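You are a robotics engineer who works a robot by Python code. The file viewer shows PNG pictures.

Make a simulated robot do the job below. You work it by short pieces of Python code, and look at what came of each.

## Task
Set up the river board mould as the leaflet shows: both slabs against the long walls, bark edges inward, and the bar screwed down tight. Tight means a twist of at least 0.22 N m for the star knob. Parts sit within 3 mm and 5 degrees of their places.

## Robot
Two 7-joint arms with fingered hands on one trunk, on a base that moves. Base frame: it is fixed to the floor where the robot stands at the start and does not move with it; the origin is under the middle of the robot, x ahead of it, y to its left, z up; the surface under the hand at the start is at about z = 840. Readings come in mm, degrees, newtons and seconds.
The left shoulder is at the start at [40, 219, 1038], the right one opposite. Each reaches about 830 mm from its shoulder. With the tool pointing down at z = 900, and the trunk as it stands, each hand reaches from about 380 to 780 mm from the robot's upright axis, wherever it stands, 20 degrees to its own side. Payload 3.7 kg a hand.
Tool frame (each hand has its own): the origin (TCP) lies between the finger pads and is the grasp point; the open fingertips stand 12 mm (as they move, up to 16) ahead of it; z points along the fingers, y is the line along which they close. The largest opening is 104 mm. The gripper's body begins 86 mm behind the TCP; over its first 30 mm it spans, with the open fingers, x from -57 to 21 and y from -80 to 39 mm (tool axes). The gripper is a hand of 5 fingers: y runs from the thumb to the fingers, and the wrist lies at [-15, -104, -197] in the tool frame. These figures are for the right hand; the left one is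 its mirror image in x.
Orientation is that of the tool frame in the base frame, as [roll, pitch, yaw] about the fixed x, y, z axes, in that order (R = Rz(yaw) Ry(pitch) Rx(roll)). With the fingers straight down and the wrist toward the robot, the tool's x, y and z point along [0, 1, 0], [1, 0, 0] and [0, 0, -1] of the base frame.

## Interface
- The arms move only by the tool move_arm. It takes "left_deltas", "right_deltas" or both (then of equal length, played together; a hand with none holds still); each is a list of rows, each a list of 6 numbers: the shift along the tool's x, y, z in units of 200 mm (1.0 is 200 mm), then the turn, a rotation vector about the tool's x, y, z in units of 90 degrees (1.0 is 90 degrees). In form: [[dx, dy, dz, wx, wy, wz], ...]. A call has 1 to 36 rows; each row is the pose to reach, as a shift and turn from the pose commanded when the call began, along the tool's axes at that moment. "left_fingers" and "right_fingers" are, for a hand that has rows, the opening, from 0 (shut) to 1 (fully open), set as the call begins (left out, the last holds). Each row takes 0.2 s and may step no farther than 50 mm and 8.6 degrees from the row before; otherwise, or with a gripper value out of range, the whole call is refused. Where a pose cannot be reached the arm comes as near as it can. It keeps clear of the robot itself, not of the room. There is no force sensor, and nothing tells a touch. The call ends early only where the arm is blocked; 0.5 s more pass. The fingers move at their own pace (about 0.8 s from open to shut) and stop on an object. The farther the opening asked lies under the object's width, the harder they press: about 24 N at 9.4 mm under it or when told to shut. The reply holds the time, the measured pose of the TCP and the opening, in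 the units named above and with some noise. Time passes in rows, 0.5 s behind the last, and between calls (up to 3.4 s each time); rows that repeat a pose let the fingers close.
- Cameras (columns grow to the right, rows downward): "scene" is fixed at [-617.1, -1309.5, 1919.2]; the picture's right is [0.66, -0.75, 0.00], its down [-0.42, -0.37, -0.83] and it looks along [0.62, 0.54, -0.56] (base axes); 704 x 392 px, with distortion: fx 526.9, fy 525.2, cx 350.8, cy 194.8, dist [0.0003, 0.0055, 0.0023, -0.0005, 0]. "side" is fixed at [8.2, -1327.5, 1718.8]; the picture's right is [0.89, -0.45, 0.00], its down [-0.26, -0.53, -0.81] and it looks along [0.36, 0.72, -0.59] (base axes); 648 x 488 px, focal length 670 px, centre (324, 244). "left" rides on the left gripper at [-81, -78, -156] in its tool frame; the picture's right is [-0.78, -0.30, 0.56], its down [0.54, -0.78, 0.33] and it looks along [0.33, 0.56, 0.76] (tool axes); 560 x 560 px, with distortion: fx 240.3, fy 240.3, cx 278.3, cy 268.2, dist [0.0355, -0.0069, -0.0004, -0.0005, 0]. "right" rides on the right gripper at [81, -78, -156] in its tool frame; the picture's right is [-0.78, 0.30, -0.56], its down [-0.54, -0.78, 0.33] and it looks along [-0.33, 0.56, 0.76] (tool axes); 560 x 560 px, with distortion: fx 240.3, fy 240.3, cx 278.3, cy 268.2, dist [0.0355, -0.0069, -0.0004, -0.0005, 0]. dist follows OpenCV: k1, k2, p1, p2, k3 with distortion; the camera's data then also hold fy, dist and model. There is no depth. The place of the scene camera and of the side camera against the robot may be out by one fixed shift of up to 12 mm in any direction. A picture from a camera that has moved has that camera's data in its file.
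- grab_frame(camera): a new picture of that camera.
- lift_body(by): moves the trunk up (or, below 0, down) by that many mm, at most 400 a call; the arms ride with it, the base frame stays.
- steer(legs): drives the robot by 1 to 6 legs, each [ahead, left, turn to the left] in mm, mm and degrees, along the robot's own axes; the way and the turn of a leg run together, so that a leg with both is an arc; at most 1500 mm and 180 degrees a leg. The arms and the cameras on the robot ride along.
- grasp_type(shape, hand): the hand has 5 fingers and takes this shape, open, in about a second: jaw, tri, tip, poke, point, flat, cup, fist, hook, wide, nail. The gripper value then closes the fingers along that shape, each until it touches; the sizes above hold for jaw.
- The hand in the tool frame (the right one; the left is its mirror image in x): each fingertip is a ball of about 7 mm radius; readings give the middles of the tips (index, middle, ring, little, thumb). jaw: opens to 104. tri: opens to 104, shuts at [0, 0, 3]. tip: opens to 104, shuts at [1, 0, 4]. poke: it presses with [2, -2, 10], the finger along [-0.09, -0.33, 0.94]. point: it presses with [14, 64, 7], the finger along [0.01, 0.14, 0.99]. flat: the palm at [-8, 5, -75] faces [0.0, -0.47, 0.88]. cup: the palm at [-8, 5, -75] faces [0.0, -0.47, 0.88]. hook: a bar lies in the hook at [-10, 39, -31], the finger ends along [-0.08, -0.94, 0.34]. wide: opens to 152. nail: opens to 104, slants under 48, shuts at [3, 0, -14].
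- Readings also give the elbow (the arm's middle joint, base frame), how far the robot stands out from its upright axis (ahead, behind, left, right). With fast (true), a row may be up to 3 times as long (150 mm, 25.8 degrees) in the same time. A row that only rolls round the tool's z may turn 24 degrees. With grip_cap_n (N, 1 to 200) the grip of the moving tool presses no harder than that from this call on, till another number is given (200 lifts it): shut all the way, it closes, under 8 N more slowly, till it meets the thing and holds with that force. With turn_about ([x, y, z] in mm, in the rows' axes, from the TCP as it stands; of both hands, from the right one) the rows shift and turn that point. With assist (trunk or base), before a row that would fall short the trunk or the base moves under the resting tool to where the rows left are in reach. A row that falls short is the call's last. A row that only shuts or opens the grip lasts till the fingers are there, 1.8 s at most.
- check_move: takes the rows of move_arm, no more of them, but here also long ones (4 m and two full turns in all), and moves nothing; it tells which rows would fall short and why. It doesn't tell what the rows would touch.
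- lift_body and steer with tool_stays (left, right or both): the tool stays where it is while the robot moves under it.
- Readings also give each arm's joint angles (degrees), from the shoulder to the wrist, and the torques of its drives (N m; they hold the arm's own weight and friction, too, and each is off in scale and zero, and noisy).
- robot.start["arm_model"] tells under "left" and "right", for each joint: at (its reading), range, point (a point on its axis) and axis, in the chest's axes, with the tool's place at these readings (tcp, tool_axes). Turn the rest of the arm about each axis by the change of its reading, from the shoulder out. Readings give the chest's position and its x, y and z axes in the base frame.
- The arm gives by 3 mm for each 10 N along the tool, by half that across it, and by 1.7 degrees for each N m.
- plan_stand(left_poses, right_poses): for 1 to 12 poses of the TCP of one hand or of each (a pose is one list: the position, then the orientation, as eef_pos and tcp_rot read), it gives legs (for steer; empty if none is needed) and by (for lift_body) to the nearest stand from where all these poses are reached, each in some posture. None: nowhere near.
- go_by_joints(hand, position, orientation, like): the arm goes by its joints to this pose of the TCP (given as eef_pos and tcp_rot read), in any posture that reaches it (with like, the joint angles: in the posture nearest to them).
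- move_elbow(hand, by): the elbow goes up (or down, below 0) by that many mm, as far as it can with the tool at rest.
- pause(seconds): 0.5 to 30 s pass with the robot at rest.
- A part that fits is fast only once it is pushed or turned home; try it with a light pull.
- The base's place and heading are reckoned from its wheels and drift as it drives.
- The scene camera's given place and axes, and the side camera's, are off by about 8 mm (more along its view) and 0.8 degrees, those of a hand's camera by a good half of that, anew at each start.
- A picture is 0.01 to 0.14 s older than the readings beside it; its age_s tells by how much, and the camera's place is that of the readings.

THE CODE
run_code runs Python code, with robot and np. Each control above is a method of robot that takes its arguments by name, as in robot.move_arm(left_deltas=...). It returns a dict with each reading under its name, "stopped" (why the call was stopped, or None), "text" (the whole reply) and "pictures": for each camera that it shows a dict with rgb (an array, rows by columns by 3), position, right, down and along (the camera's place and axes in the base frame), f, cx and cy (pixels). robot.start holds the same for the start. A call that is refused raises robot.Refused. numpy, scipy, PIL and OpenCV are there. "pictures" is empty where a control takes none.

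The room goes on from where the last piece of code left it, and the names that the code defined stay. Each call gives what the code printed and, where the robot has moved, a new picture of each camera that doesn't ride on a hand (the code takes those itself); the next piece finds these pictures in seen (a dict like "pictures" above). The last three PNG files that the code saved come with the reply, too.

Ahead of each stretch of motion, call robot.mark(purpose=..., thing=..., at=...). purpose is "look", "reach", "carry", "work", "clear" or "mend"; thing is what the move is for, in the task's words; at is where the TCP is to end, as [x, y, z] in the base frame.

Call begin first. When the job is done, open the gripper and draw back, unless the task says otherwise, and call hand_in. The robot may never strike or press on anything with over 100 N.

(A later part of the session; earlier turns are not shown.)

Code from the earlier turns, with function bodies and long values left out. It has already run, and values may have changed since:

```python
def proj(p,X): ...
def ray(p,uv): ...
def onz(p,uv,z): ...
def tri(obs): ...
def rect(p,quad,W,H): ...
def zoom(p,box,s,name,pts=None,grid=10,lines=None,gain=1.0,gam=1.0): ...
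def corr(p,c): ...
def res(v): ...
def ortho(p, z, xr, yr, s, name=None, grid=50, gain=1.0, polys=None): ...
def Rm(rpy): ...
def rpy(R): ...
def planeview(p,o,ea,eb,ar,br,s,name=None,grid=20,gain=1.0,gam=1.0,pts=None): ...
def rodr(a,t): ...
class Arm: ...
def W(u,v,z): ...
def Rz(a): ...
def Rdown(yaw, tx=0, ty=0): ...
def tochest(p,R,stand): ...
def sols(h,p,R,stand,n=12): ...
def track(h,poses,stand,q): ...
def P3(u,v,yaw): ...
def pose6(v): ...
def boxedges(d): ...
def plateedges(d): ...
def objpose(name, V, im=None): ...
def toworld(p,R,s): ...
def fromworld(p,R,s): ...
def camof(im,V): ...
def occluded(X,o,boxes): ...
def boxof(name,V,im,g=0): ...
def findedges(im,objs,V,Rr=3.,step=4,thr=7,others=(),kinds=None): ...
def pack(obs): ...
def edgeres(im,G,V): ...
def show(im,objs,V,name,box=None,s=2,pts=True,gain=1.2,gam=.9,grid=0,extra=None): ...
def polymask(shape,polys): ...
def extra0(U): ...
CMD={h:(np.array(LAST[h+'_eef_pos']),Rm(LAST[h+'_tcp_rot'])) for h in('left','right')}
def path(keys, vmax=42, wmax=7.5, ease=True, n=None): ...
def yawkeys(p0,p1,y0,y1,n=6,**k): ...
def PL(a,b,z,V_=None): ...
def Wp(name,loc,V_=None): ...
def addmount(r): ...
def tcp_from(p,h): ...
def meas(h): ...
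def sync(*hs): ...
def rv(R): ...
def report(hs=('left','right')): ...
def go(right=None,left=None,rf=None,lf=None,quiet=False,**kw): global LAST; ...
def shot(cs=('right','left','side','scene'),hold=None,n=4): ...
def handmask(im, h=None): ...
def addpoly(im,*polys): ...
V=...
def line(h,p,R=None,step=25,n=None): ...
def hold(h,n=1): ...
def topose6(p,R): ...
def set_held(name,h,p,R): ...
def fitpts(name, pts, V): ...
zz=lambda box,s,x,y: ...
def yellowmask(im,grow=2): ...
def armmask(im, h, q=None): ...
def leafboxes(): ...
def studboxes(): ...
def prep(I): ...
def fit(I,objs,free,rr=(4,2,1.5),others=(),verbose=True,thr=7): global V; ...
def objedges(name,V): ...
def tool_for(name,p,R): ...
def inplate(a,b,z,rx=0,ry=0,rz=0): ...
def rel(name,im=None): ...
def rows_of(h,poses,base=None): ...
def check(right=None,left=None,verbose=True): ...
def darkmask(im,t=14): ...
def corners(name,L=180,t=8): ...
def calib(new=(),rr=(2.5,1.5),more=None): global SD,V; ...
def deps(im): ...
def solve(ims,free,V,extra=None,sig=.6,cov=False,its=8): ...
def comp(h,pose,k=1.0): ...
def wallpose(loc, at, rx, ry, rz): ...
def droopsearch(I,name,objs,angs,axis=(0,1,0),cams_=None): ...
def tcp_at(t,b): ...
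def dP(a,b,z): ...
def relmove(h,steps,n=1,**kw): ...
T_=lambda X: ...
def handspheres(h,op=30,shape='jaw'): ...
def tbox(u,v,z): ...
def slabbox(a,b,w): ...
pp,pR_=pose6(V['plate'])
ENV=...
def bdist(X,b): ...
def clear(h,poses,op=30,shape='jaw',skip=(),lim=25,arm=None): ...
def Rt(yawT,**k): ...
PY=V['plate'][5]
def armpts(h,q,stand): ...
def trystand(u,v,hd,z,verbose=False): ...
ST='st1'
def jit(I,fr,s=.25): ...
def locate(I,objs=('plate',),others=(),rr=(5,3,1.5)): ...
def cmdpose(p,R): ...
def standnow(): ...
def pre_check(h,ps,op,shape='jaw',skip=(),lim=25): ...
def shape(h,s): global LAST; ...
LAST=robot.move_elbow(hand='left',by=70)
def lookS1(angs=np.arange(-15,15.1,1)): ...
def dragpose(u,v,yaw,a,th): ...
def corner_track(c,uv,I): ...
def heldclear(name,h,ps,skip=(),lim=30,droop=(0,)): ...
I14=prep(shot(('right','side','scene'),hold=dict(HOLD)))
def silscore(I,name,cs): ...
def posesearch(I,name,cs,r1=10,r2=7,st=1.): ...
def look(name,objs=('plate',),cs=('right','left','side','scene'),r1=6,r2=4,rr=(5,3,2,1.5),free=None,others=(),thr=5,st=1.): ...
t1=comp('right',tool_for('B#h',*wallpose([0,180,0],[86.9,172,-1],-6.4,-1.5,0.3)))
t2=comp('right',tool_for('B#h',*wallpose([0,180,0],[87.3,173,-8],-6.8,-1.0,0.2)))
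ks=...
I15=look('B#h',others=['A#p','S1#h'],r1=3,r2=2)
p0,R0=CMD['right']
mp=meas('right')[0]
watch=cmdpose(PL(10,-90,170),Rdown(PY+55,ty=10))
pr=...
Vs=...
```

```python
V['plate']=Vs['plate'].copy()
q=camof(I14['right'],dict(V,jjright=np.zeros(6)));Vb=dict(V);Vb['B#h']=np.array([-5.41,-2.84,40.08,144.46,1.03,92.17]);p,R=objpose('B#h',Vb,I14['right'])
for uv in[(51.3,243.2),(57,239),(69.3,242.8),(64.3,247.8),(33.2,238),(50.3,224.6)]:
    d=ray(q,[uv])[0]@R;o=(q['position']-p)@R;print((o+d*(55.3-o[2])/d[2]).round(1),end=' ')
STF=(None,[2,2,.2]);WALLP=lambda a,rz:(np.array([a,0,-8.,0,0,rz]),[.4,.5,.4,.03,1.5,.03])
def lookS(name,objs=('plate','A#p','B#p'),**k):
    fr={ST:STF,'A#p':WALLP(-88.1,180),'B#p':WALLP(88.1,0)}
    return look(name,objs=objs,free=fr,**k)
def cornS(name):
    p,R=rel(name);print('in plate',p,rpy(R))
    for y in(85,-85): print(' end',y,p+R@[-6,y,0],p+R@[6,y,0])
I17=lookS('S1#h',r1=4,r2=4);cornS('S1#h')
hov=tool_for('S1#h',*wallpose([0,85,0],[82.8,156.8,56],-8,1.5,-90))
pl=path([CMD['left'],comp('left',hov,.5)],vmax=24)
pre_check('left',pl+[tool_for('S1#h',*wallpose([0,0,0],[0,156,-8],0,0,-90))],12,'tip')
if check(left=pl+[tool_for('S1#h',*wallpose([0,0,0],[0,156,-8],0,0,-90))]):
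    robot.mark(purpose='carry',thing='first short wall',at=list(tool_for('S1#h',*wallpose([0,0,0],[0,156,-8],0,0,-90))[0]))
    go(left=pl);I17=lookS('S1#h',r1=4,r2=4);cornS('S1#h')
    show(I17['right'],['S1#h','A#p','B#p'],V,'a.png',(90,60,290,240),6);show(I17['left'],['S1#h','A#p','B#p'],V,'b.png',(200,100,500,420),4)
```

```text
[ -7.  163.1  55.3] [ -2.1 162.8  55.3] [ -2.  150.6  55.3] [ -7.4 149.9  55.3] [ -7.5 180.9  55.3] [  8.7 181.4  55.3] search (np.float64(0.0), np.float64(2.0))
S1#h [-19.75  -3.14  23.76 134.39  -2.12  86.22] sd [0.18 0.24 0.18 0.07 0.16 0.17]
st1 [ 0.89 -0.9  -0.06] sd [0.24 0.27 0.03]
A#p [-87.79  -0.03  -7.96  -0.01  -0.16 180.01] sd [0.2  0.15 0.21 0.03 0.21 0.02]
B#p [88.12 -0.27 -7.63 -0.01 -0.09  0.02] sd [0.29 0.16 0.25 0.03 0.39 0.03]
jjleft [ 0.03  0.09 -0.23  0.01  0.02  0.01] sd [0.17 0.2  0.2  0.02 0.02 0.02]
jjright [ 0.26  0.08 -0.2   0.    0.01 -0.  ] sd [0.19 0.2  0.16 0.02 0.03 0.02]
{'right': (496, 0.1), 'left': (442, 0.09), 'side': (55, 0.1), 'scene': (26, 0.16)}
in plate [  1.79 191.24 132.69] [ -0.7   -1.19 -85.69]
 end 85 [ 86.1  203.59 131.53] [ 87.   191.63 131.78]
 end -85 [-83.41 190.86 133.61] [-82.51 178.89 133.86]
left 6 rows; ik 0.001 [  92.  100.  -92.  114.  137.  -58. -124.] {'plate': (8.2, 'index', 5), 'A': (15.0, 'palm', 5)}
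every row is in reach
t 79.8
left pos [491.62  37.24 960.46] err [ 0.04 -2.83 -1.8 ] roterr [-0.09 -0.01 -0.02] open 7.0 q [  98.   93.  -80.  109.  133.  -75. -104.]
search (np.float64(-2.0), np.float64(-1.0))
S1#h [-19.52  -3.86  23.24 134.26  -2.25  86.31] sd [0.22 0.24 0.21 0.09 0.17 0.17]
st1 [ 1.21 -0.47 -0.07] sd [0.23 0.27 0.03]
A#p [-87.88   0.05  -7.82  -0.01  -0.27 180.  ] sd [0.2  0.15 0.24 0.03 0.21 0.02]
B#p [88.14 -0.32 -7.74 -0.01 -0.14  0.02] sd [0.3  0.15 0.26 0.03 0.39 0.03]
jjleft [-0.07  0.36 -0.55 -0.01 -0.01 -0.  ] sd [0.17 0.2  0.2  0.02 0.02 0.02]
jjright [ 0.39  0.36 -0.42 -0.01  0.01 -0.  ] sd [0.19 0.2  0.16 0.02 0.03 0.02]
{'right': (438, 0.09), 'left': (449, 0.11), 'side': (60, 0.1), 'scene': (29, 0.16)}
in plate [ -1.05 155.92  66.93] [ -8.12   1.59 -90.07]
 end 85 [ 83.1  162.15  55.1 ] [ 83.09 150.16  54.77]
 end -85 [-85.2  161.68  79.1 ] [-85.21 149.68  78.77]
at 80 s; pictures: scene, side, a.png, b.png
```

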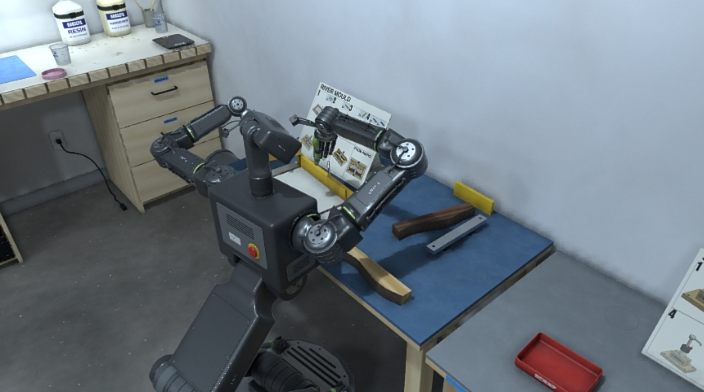

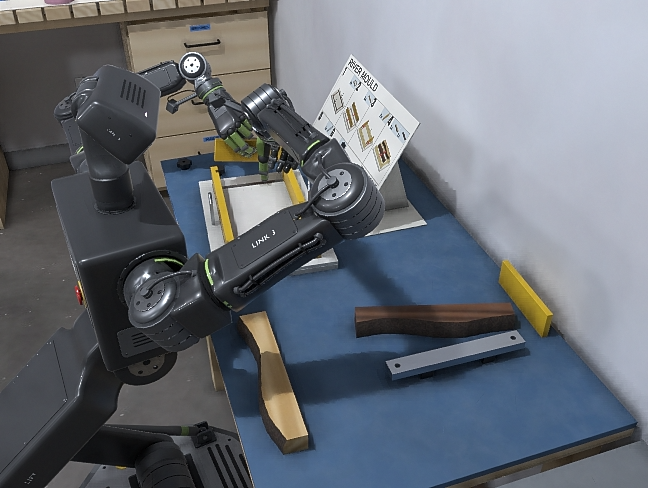

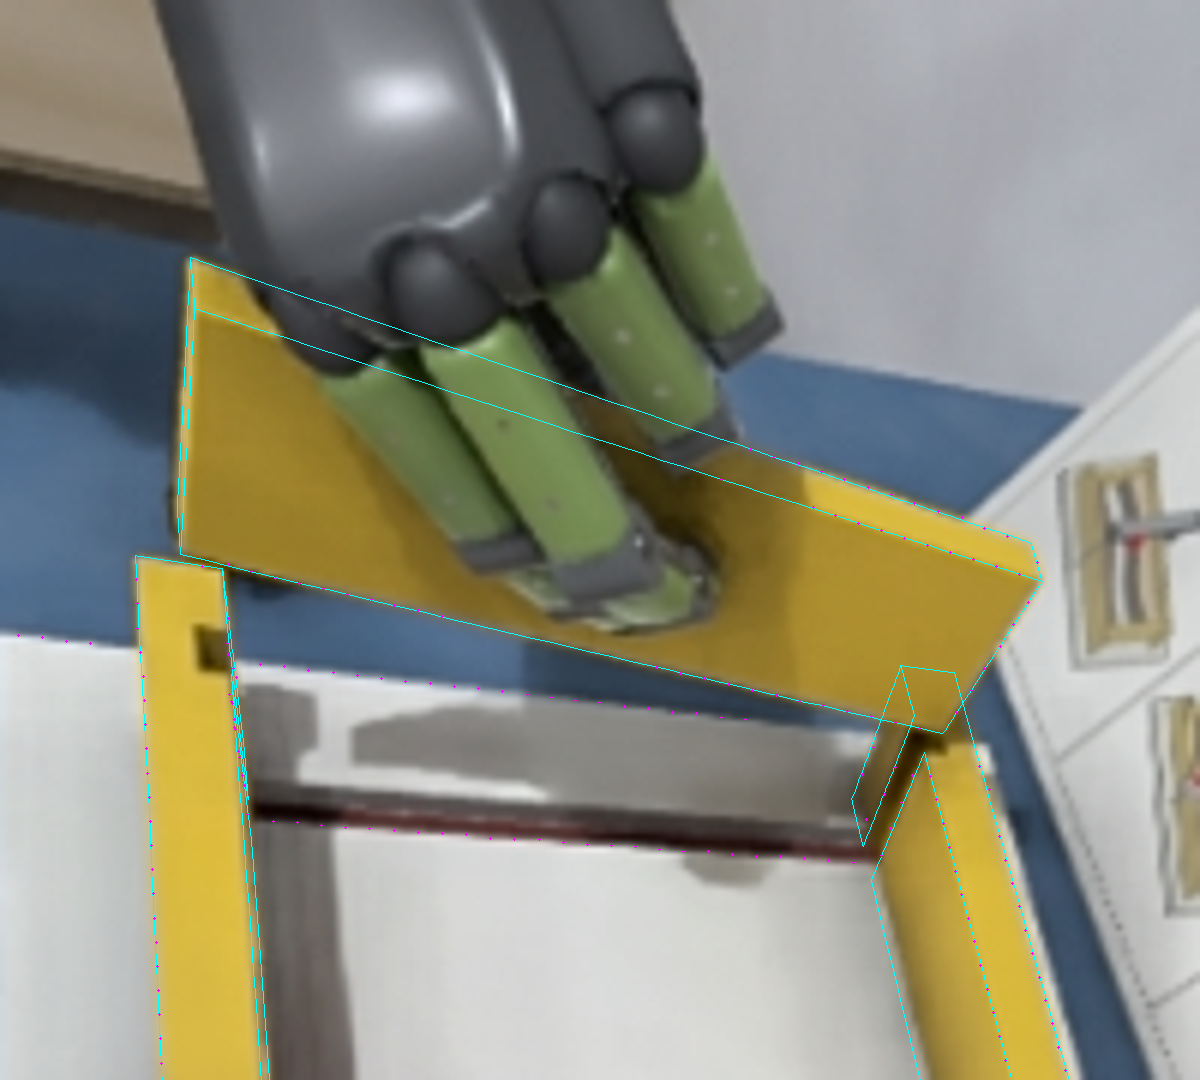

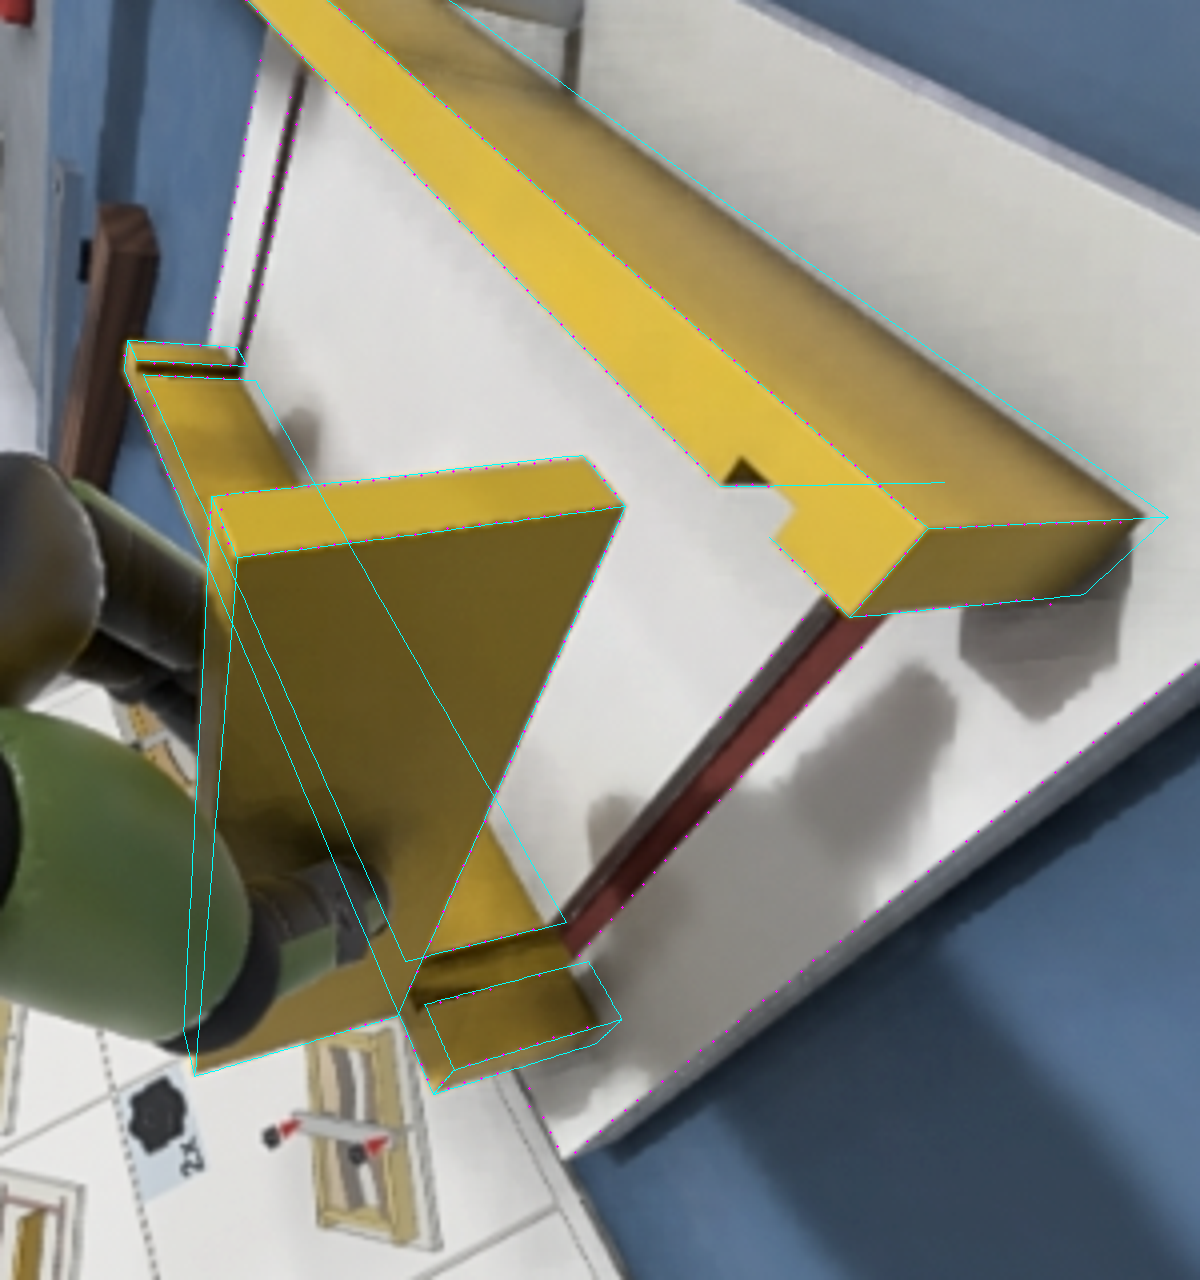

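```python
def wmove(name,h,loc,steps,k=1.,**kw):
    ks=[CMD[h]]+[comp(h,tool_for(name,*wallpose(loc,at,*rot)),k) for at,rot,n in steps]
    ps=sum([path([a,b],n=s[2],ease=False) for a,b,s in zip(ks[:-1],ks[1:],steps)],[])
    return go(**{h:ps},**kw)
wmove('S1#h','left',[0,85,0],[([82.8,156.6,46.8],(-8,1.5,-90),2),([82.8,155.3,45.5],(-8,1.5,-90),2),([83,155.8,40],(-8,.7,-90),2)])
I17=lookS('S1#h',r1=4,r2=2);cornS('S1#h')
zoom(I17['right'],(200,140,280,220),10,'a.png',grid=0,gain=1.3);zoom(I17['left'],(260,310,370,390),9,'b.png',grid=0,gain=1.5)
```

```text
t 81.5
left pos [492.3   40.2  944.48] err [ 0.85 -0.12 -2.74] roterr [ 0.01 -0.07 -0.03] open 7.0 q [  97.   94.  -82.  109.  134.  -73. -106.]
search (np.float64(-1.0), np.float64(0.0))
S1#h [-19.26  -3.05  22.81 134.35  -2.18  86.4 ] sd [0.22 0.25 0.22 0.1  0.18 0.18]
st1 [ 0.73 -1.45 -0.08] sd [0.23 0.27 0.03]
A#p [-87.92   0.09  -7.85  -0.    -0.28 180.  ] sd [0.2  0.15 0.22 0.03 0.21 0.02]
B#p [88.17 -0.41 -7.82 -0.01 -0.14  0.02] sd [0.31 0.15 0.26 0.03 0.4  0.03]
jjleft [-0.59 -0.2  -0.36  0.04 -0.04 -0.02] sd [0.17 0.2  0.2  0.02 0.02 0.02]
jjright [ 0.24 -0.2   0.04  0.04  0.02  0.  ] sd [0.2  0.2  0.17 0.02 0.03 0.03]
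{'right': (403, 0.09), 'left': (447, 0.11), 'side': (58, 0.1), 'scene': (23, 0.19)}
in plate [ -1.31 156.6   51.37] [ -7.87   0.81 -90.14]
 end 85 [ 82.9  162.56  39.82] [ 82.88 150.56  39.65]
 end -85 [-85.49 162.63  63.09] [-85.52 150.64  62.92]
at 81 s; pictures: scene, side, a.png, b.png
```

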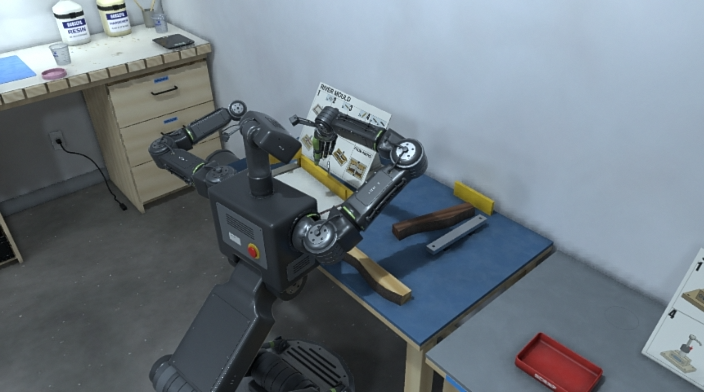

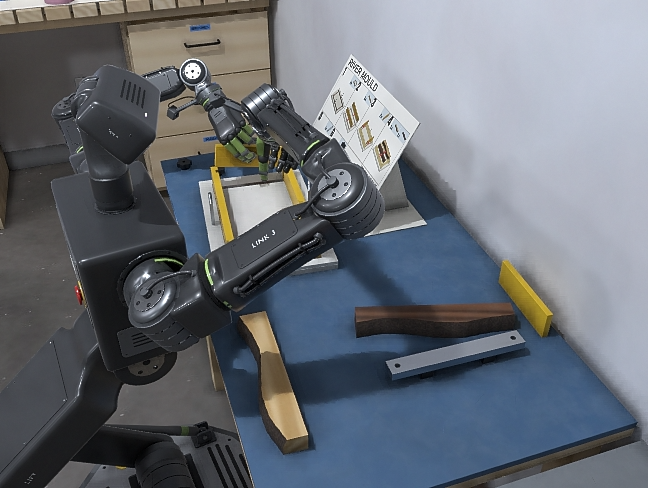

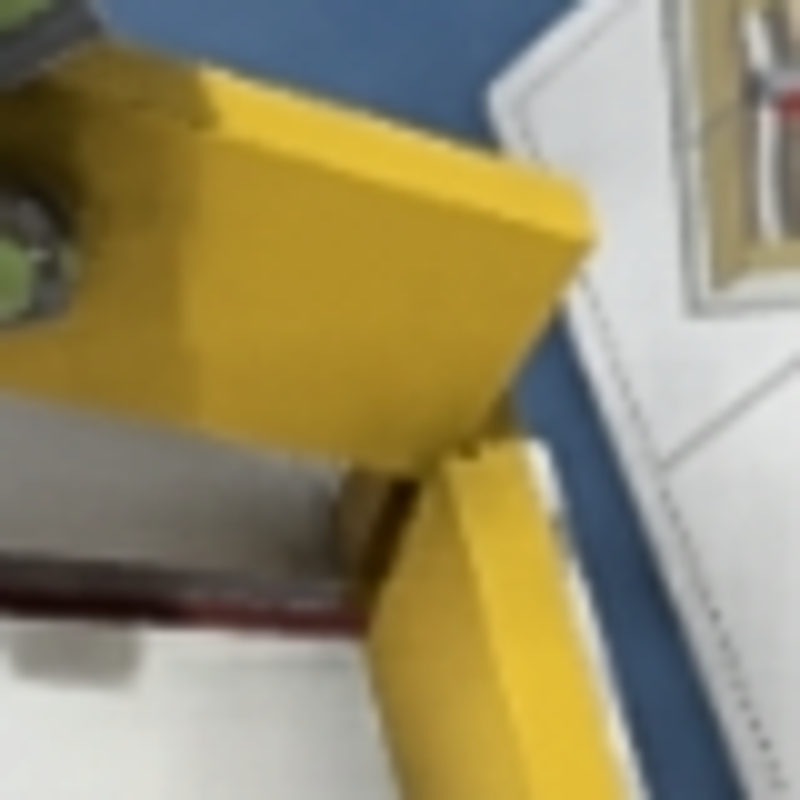

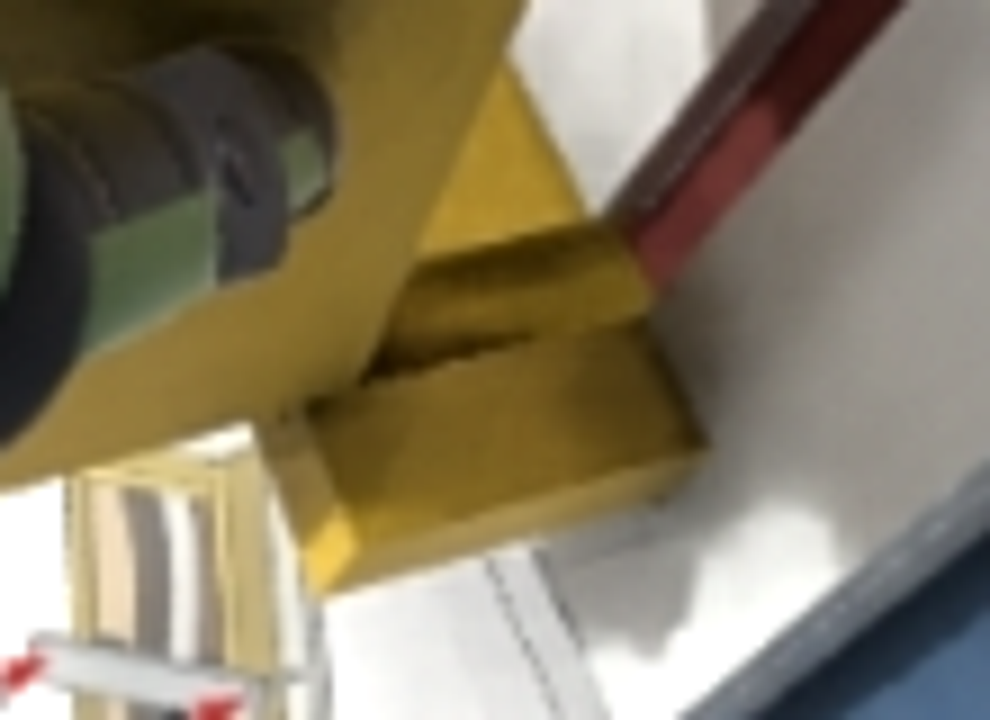

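```python
wmove('S1#h','left',[0,85,0],[([84.9,156.1,39.5],(-3.2,.5,-90.15),3),([85.2,156.0,39],(-2.2,.5,-89.85),2),([85.1,156.1,37],(-.5,0,-90),2)])
I17=lookS('S1#h',r1=4,r2=2);cornS('S1#h')
zoom(I17['right'],(100,110,280,230),6,'a.png',grid=0,gain=1.3);zoom(I17['left'],(230,180,480,400),4,'b.png',grid=0,gain=1.3)
```

```text
t 83.3
left pos [488.6   38.96 933.51] err [-0.48 -1.82 -0.03] roterr [ 0.09 -0.15 -0.01] open 6.2 q [ 102.  100.  -90.  113.  136.  -66. -115.]
search (np.float64(1.0), np.float64(-1.0))
S1#h [-20.32  -4.39  24.52 134.39  -3.61  87.97] sd [0.22 0.25 0.23 0.1  0.2  0.21]
st1 [ 1.22 -1.09 -0.09] sd [0.2  0.25 0.02]
A#p [-87.7   -0.1   -7.69  -0.    -0.07 180.01] sd [0.17 0.12 0.14 0.03 0.18 0.02]
B#p [88.13 -0.23 -7.63  0.   -0.33  0.01] sd [0.3  0.15 0.26 0.03 0.4  0.03]
jjleft [0.34 0.08 0.07 0.   0.03 0.02] sd [0.16 0.2  0.2  0.02 0.02 0.02]
jjright [ 0.05  0.04 -0.22  0.02 -0.01 -0.  ] sd [0.19 0.2  0.16 0.02 0.02 0.02]
{'right': (398, 0.08), 'left': (478, 0.09), 'side': (54, 0.13), 'scene': (21, 0.37)}
in plate [  0.2  155.92  38.54] [ -0.33   2.23 -90.08]
 end 85 [ 85.21 161.82  38.29] [ 85.19 149.83  37.82]
 end -85 [-84.79 162.01  39.25] [-84.81 150.02  38.79]
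at 83 s; pictures: scene, side, a.png, b.png
```

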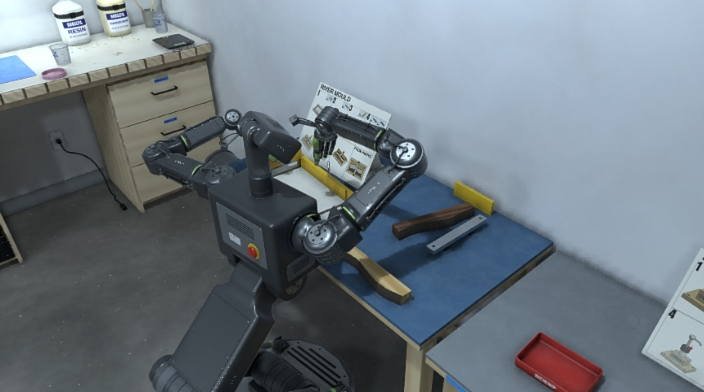

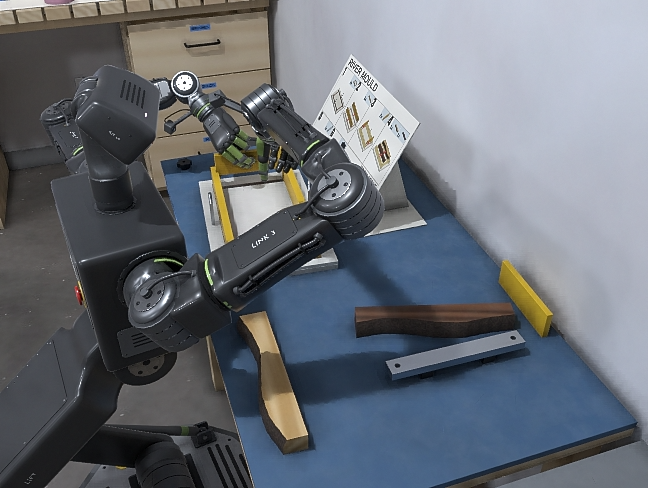

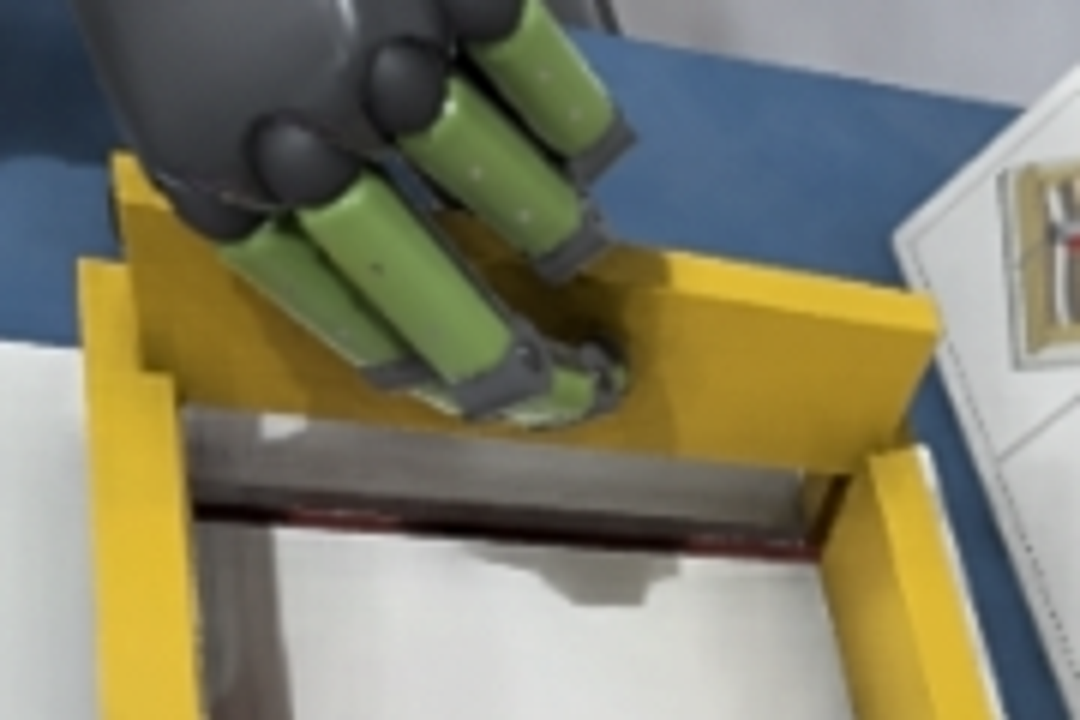

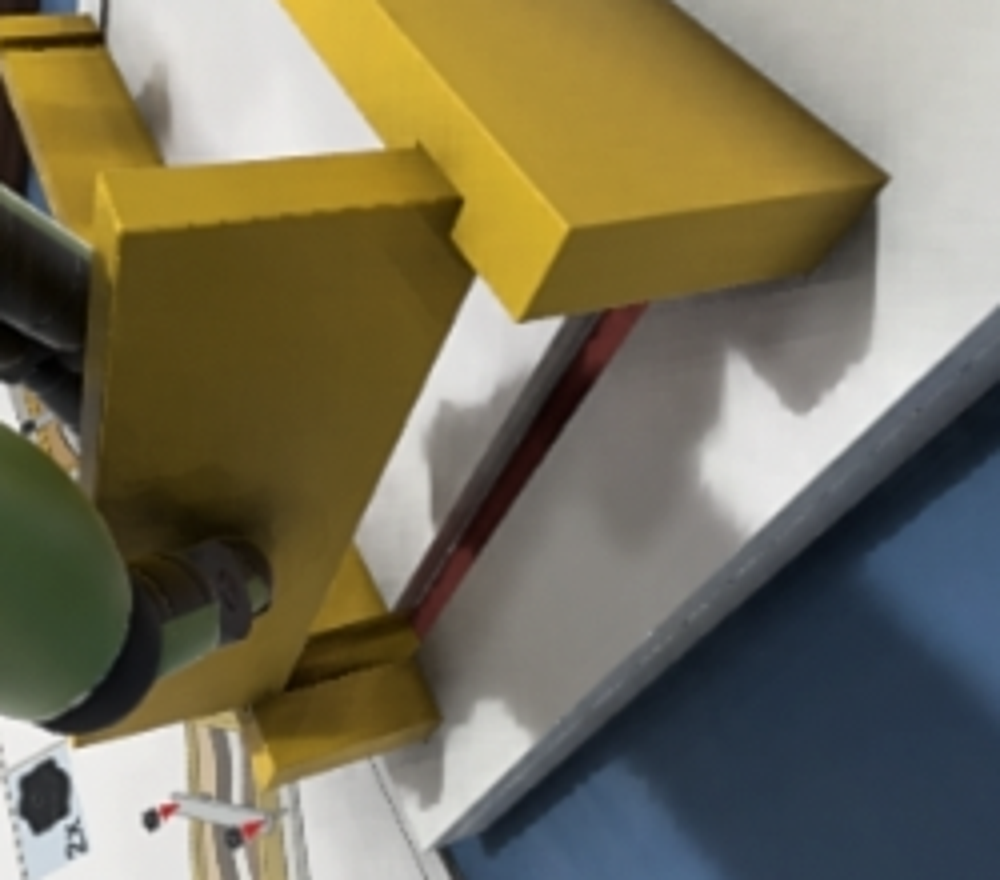

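```python
V['S1#h']=np.array([-19.8,-3.4,23.7,134.37,-2.6,86.9])
robot.mark(purpose='work',thing='first short wall',at=list(tool_for('S1#h',*wallpose([0,0,0],[0,156,-8],0,0,-90))[0]))
wmove('S1#h','left',[0,0,0],[([0.1,156.1,22],(0,0,-90),2),([0.1,156.1,2],(0,0,-90),3),([0.1,156.1,-10.5],(0,0,-90),3)])
I17=lookS('S1#h',r1=3,r2=2);cornS('S1#h')
zoom(I17['right'],(100,110,280,230),6,'a.png',grid=0,gain=1.3);zoom(I17['left'],(200,150,450,400),4,'b.png',grid=0,gain=1.3)
```

```text
t 85.3
left pos [489.6   39.46 886.28] err [ 0.19 -2.86  2.69] roterr [-0.07 -0.37 -0.04] open 6.3 q [  97.  101.  -96.  113.  137.  -59. -124.]
search (np.float64(3.0), np.float64(2.0))
S1#h [-18.83  -3.27  24.74 136.22  -2.02  88.35] sd [8.68 7.57 8.3  7.01 5.74 4.73]
st1 [ 1.3  -0.94 -0.03] sd [0.2  0.26 0.03]
A#p [-87.84   0.04  -7.95  -0.    -0.08 180.02] sd [0.19 0.13 0.15 0.03 0.2  0.02]
B#p [88.15 -0.29 -8.2  -0.   -0.55  0.02] sd [0.36 0.2  0.35 0.03 0.46 0.03]
jjleft [ 0.33 -0.69 -0.68  0.03  0.02 -0.  ] sd [0.16 0.2  0.21 0.02 0.03 0.02]
jjright [ 0.89 -0.07  0.45  0.    0.11  0.03] sd [0.21 0.21 0.2  0.03 0.03 0.03]
{'right': (332, 0.1), 'left': (237, 0.08), 'side': (29, 0.18), 'scene': (4, 0.53)}
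in plate [  2.43 155.58  -7.8 ] [  2.15   0.52 -91.41]
 end 85 [ 87.49 159.47  -4.56] [ 87.2  147.47  -4.67]
 end -85 [-82.34 163.7  -10.93] [-82.63 151.7  -11.04]
at 85 s; pictures: scene, side, a.png, b.png
```

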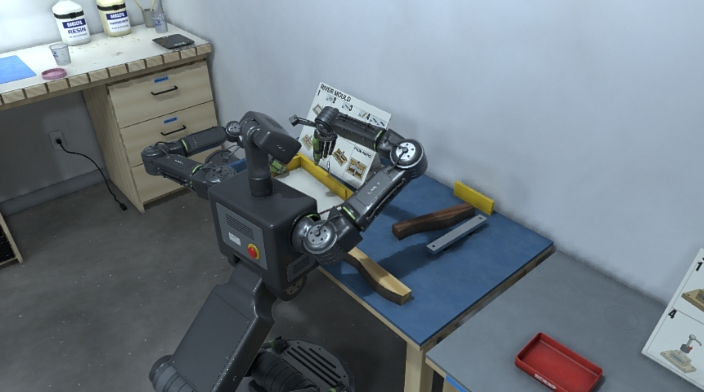

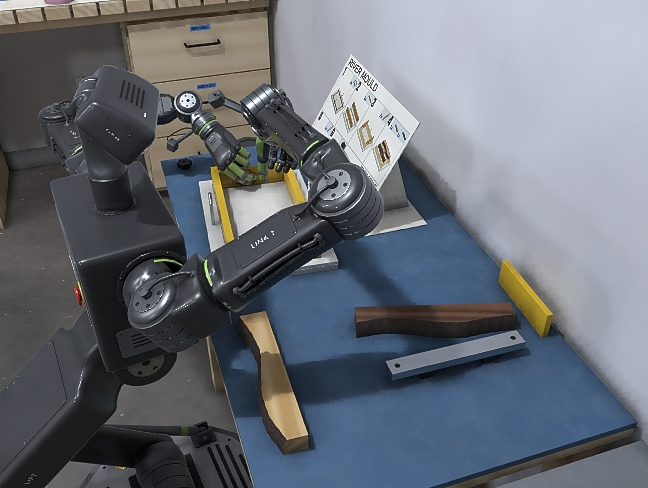

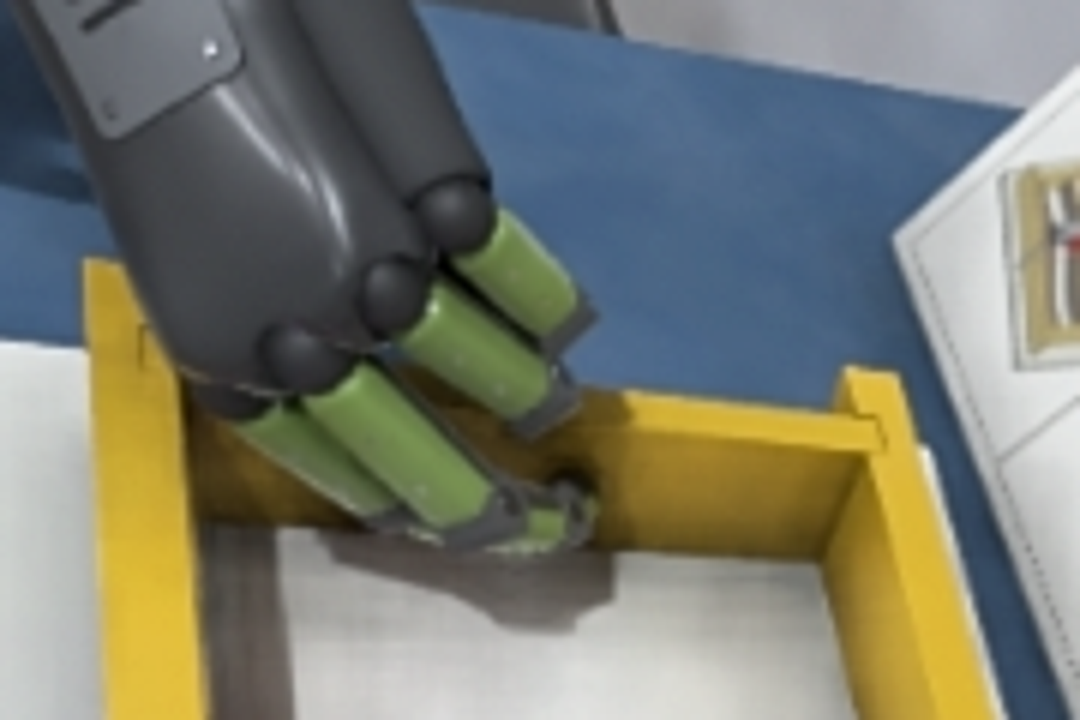

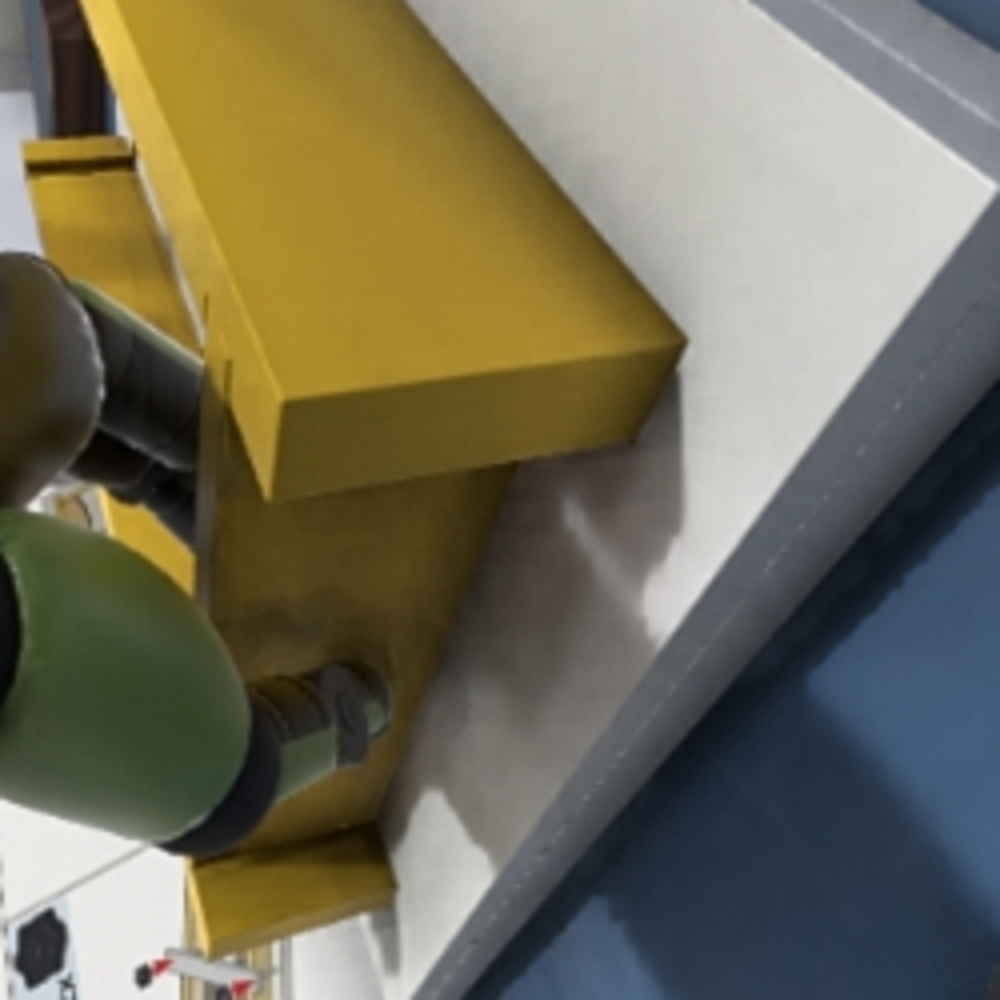

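```python
ENV['S1']=(pp,pR_,np.array([-85,150,0.]),np.array([85,162,47.]));V['S1#p']=np.array([0,156.1,-8,0,0,-90.]);HOLD={}
I18=prep(shot(('side','scene')));fit(I18,['S2','bar'],{k:(None,[3,3,1]) for k in['S2','bar']},rr=(3,1.5))
y2=V['S2'][2];RS2=Rdown(y2,tx=-21);gS2=cmdpose(Wp('S2',[-.5,0,40]),RS2);preS2=cmdpose(Wp('S2',[-8,0,88]),RS2)
print(clear('right',[gS2],24,'tip',skip=('S2',)))
p0,R0=CMD['left'];mp=meas('left')[0]
lwatch=cmdpose(PL(20,90,190),Rdown(PY-70,ty=10))
pl=[(mp+[0,0,1],R0)]+path([(mp,R0),(mp+dP(-6,0,50),R0),(mp+dP(-6,-10,110),Rdown(PY-85,ty=35)),lwatch],vmax=30)
mid=cmdpose(W(760,-440,1010),Rt(5,tx=-12))
pr=path([CMD['right'],cmdpose(W(600,-330,1035),Rt(25,tx=-5)),mid,preS2],vmax=42)
pre_check('left',pl,30,'tip');pre_check('right',pr+[gS2],24,'tip',skip=('S2',))
ins=cmdpose(PL(0,-156,32),Rdown(PY+90,tx=-21))
if check(left=pl,right=pr+[gS2,(gS2[0]+[-60,0,100],gS2[1]),(ins[0]+[0,0,80],ins[1]),ins]):
    robot.mark(purpose='reach',thing='second short wall',at=list(gS2[0]))
    shape('right','tip')
    go(left=pl,right=pr,lf=32,rf=24);print(LAST['right_fingertips'],LAST['right_elbow'])
    I18=prep(shot());show(I18['right'],['S2'],V,'a.png',gain=1.3);show(I18['left'],['plate','A#p','B#p','S1#p'],V,'b.png')
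```

```text
S2 [ 803.03 -608.26  -10.87] sd [0.25 0.46 0.19]
bar [ 595.63 -673.43  -99.18] sd [0.46 0.15 0.11]
{'side': (167, 0.05), 'scene': (26, 0.06)}
{'room': (5.9, 'index', 0), 'table': (22.8, 'thumb', 0), 'dark': (10.4, 'thumb', 0)}
left 10 rows; ik 0.001 [111.  70. -75. 100. 126. -90. -45.] {'plate': (9.6, 'index', 0), 'A': (17.0, 'palm', 0), 'S1': (1.2, 'curled', 0)}
right 17 rows; ik 0.0 [  99.   44. -106.   80.   44.  -48.   71.] {'room': (5.9, 'index', 16), 'table': (22.8, 'thumb', 16), 'dark': (10.4, 'thumb', 16)}
every row is in reach
[[-0.1, 57.9, 1.8], [-8.5, -4.4, -43.1], [-24.2, -8.1, -50.6], [-35.4, -8.4, -55.8], [-0.8, -58.1, 2.1]] 86.2
t 89.9
right pos [ 792.63 -606.93  929.9 ] err [-1.55 -1.53  0.01] roterr [-0.04  0.38  0.23] open 21.7 q [ 104.   45. -104.   82.   50.  -52.   65.]
left pos [ 497.27  -28.9  1051.39] err [-0.15 -2.41 -1.97] roterr [-0.06  0.03 -0.06] open 32.0 q [112.  71. -76. 101. 126. -90. -45.]
[[0.2, 18.9, 4.4], [-8.7, -4.0, -46.9], [-25.0, -7.0, -55.9], [-36.5, -8.0, -61.5], [-1.1, -19.7, 2.7]] [376.2, -743.5, 1088.4]
at 90 s; pictures: scene, side, a.png, b.png
```

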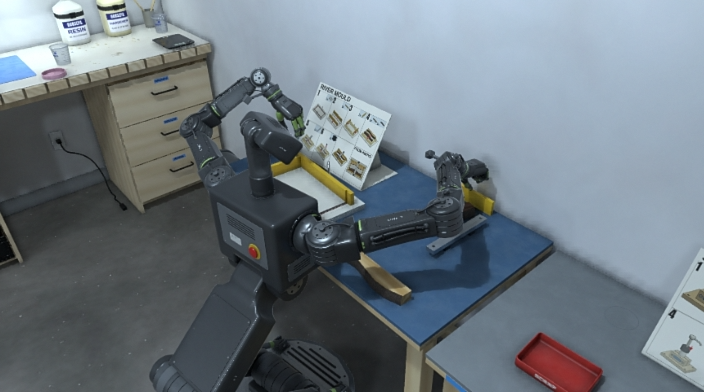

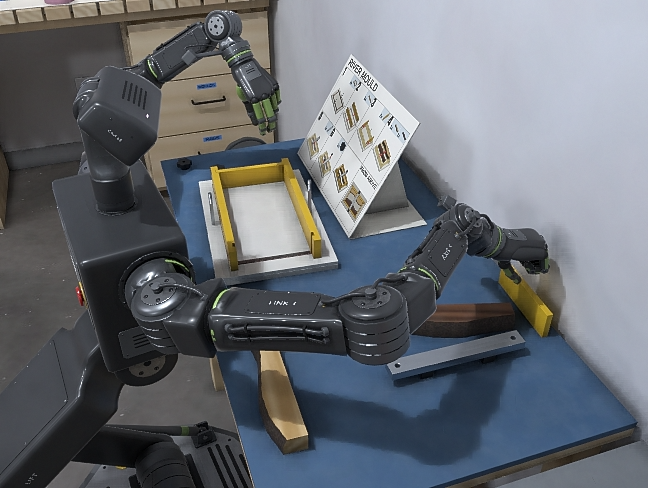

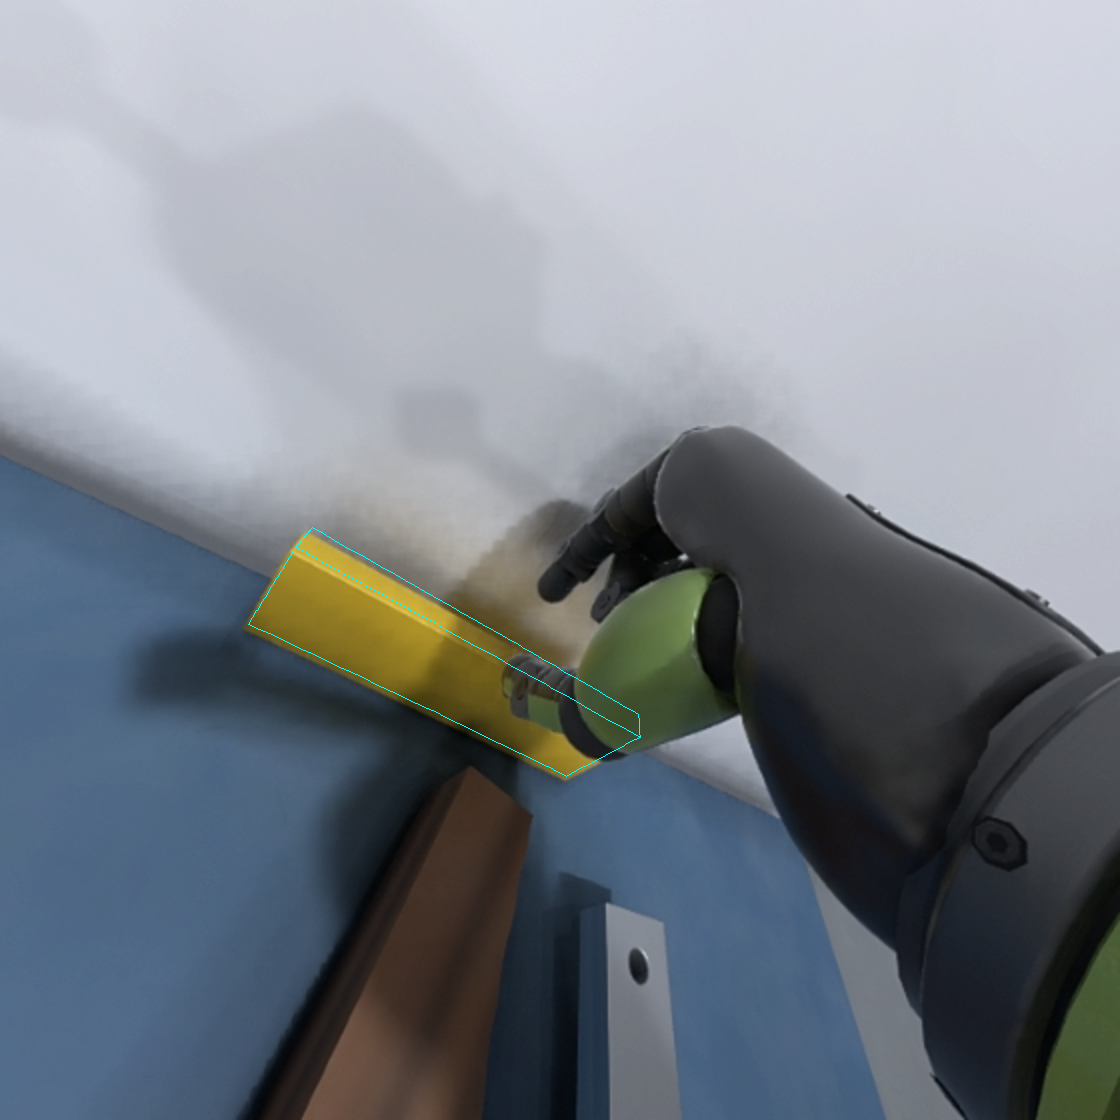

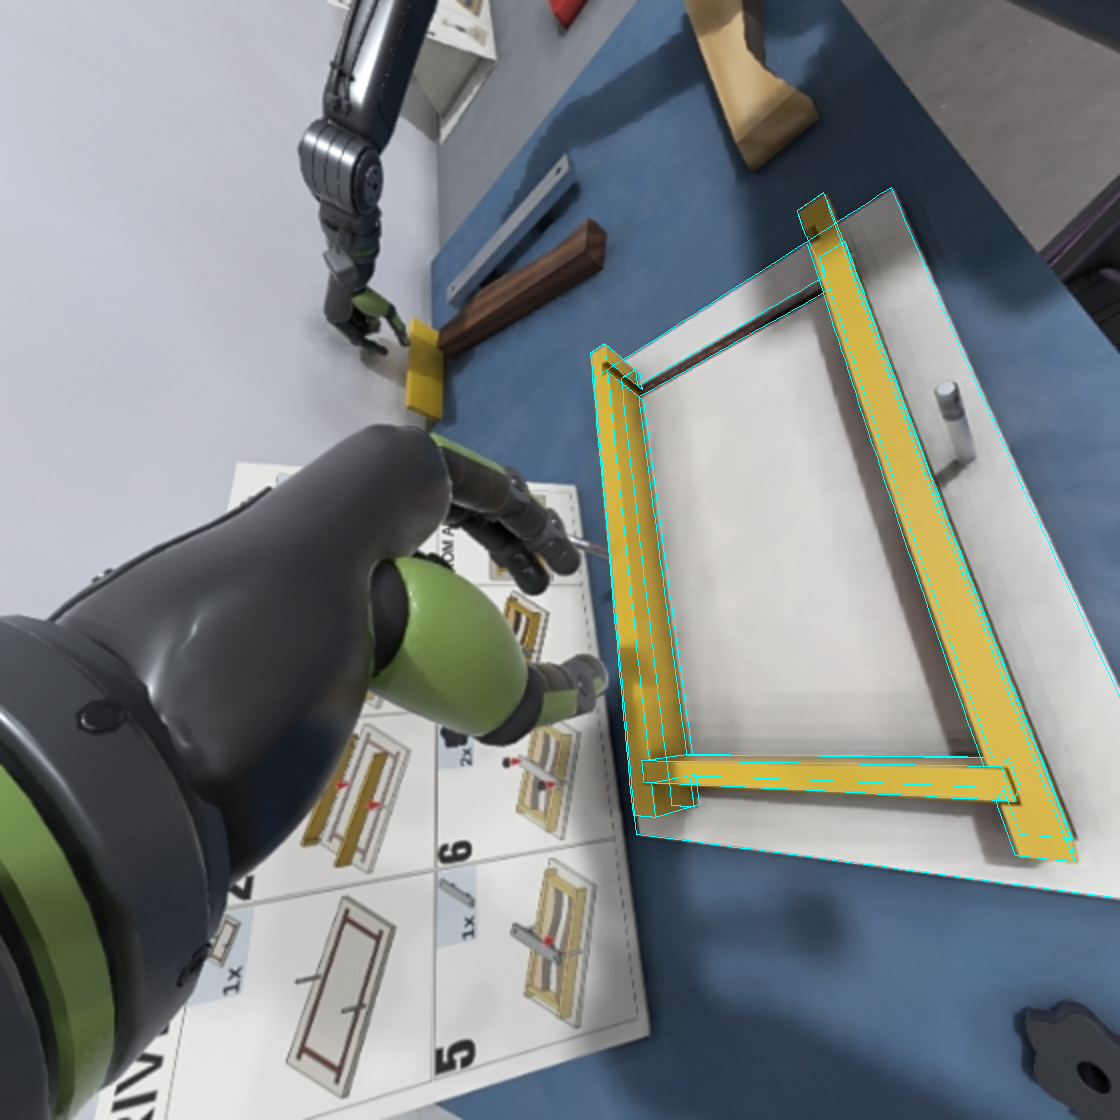

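```python
I18=prep(shot());Ih={k:I18[k] for k in('left','right')}
fit(Ih,['plate','S2','bar'],jit(Ih,{ST:STF}),rr=(4,2,1.5),others=['A#p','B#p','S1#p'])
Ir={'right':I18['right']};S2w=V['S2'].copy();fit(Ir,['S2'],{'S2':(None,[1,1,.3])},rr=(2,1.5));print(S2w)
y2=V['S2'][2];RS2=Rdown(y2,tx=-21);gS2=cmdpose(Wp('S2',[-1,0,40]),RS2)
pr=path([CMD['right'],comp('right',cmdpose(Wp('S2',[-1,0,68]),RS2),.6),comp('right',gS2,.6)],vmax=14)
go(right=pr);print(meas('right')[0]-gS2[0],LAST['right_fingertips'])
I19=prep(shot(('right','left','side')));show(I19['right'],['S2'],V,'a.png',(80,200,400,420),4,gain=1.3);zoom(I19['left'],(150,120,250,220),9,'b.png',grid=0)
```

```text
st1 [ 3.12 -1.86  0.01] sd [0.26 0.33 0.03]
jjleft [-0.13 -0.33 -0.9   0.05  0.02 -0.01] sd [0.2  0.22 0.17 0.02 0.02 0.03]
jjright [ 0.09 -0.33  0.44  0.    0.02  0.05] sd [0.18 0.2  0.21 0.03 0.03 0.03]
{'left': (254, 0.09), 'right': (181, 0.14)}
S2 [ 803.19 -607.52  -10.74] sd [0.08 0.12 0.08]
{'right': (108, 0.08)}
[ 803.03 -608.26  -10.87]
t 91.4
right pos [ 800.43 -605.55  882.46] err [ 0.54 -0.81  0.57] roterr [-0.13  0.11 -0.2 ] open 21.7 q [  99.   44. -106.   81.   43.  -49.   72.]
[1.47 0.11 0.57] [[0.2, 18.9, 4.4], [-8.7, -4.0, -46.9], [-25.0, -7.0, -55.9], [-36.5, -8.0, -61.5], [-1.1, -19.7, 2.7]]
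at 91 s; pictures: scene, side, a.png, b.png
```

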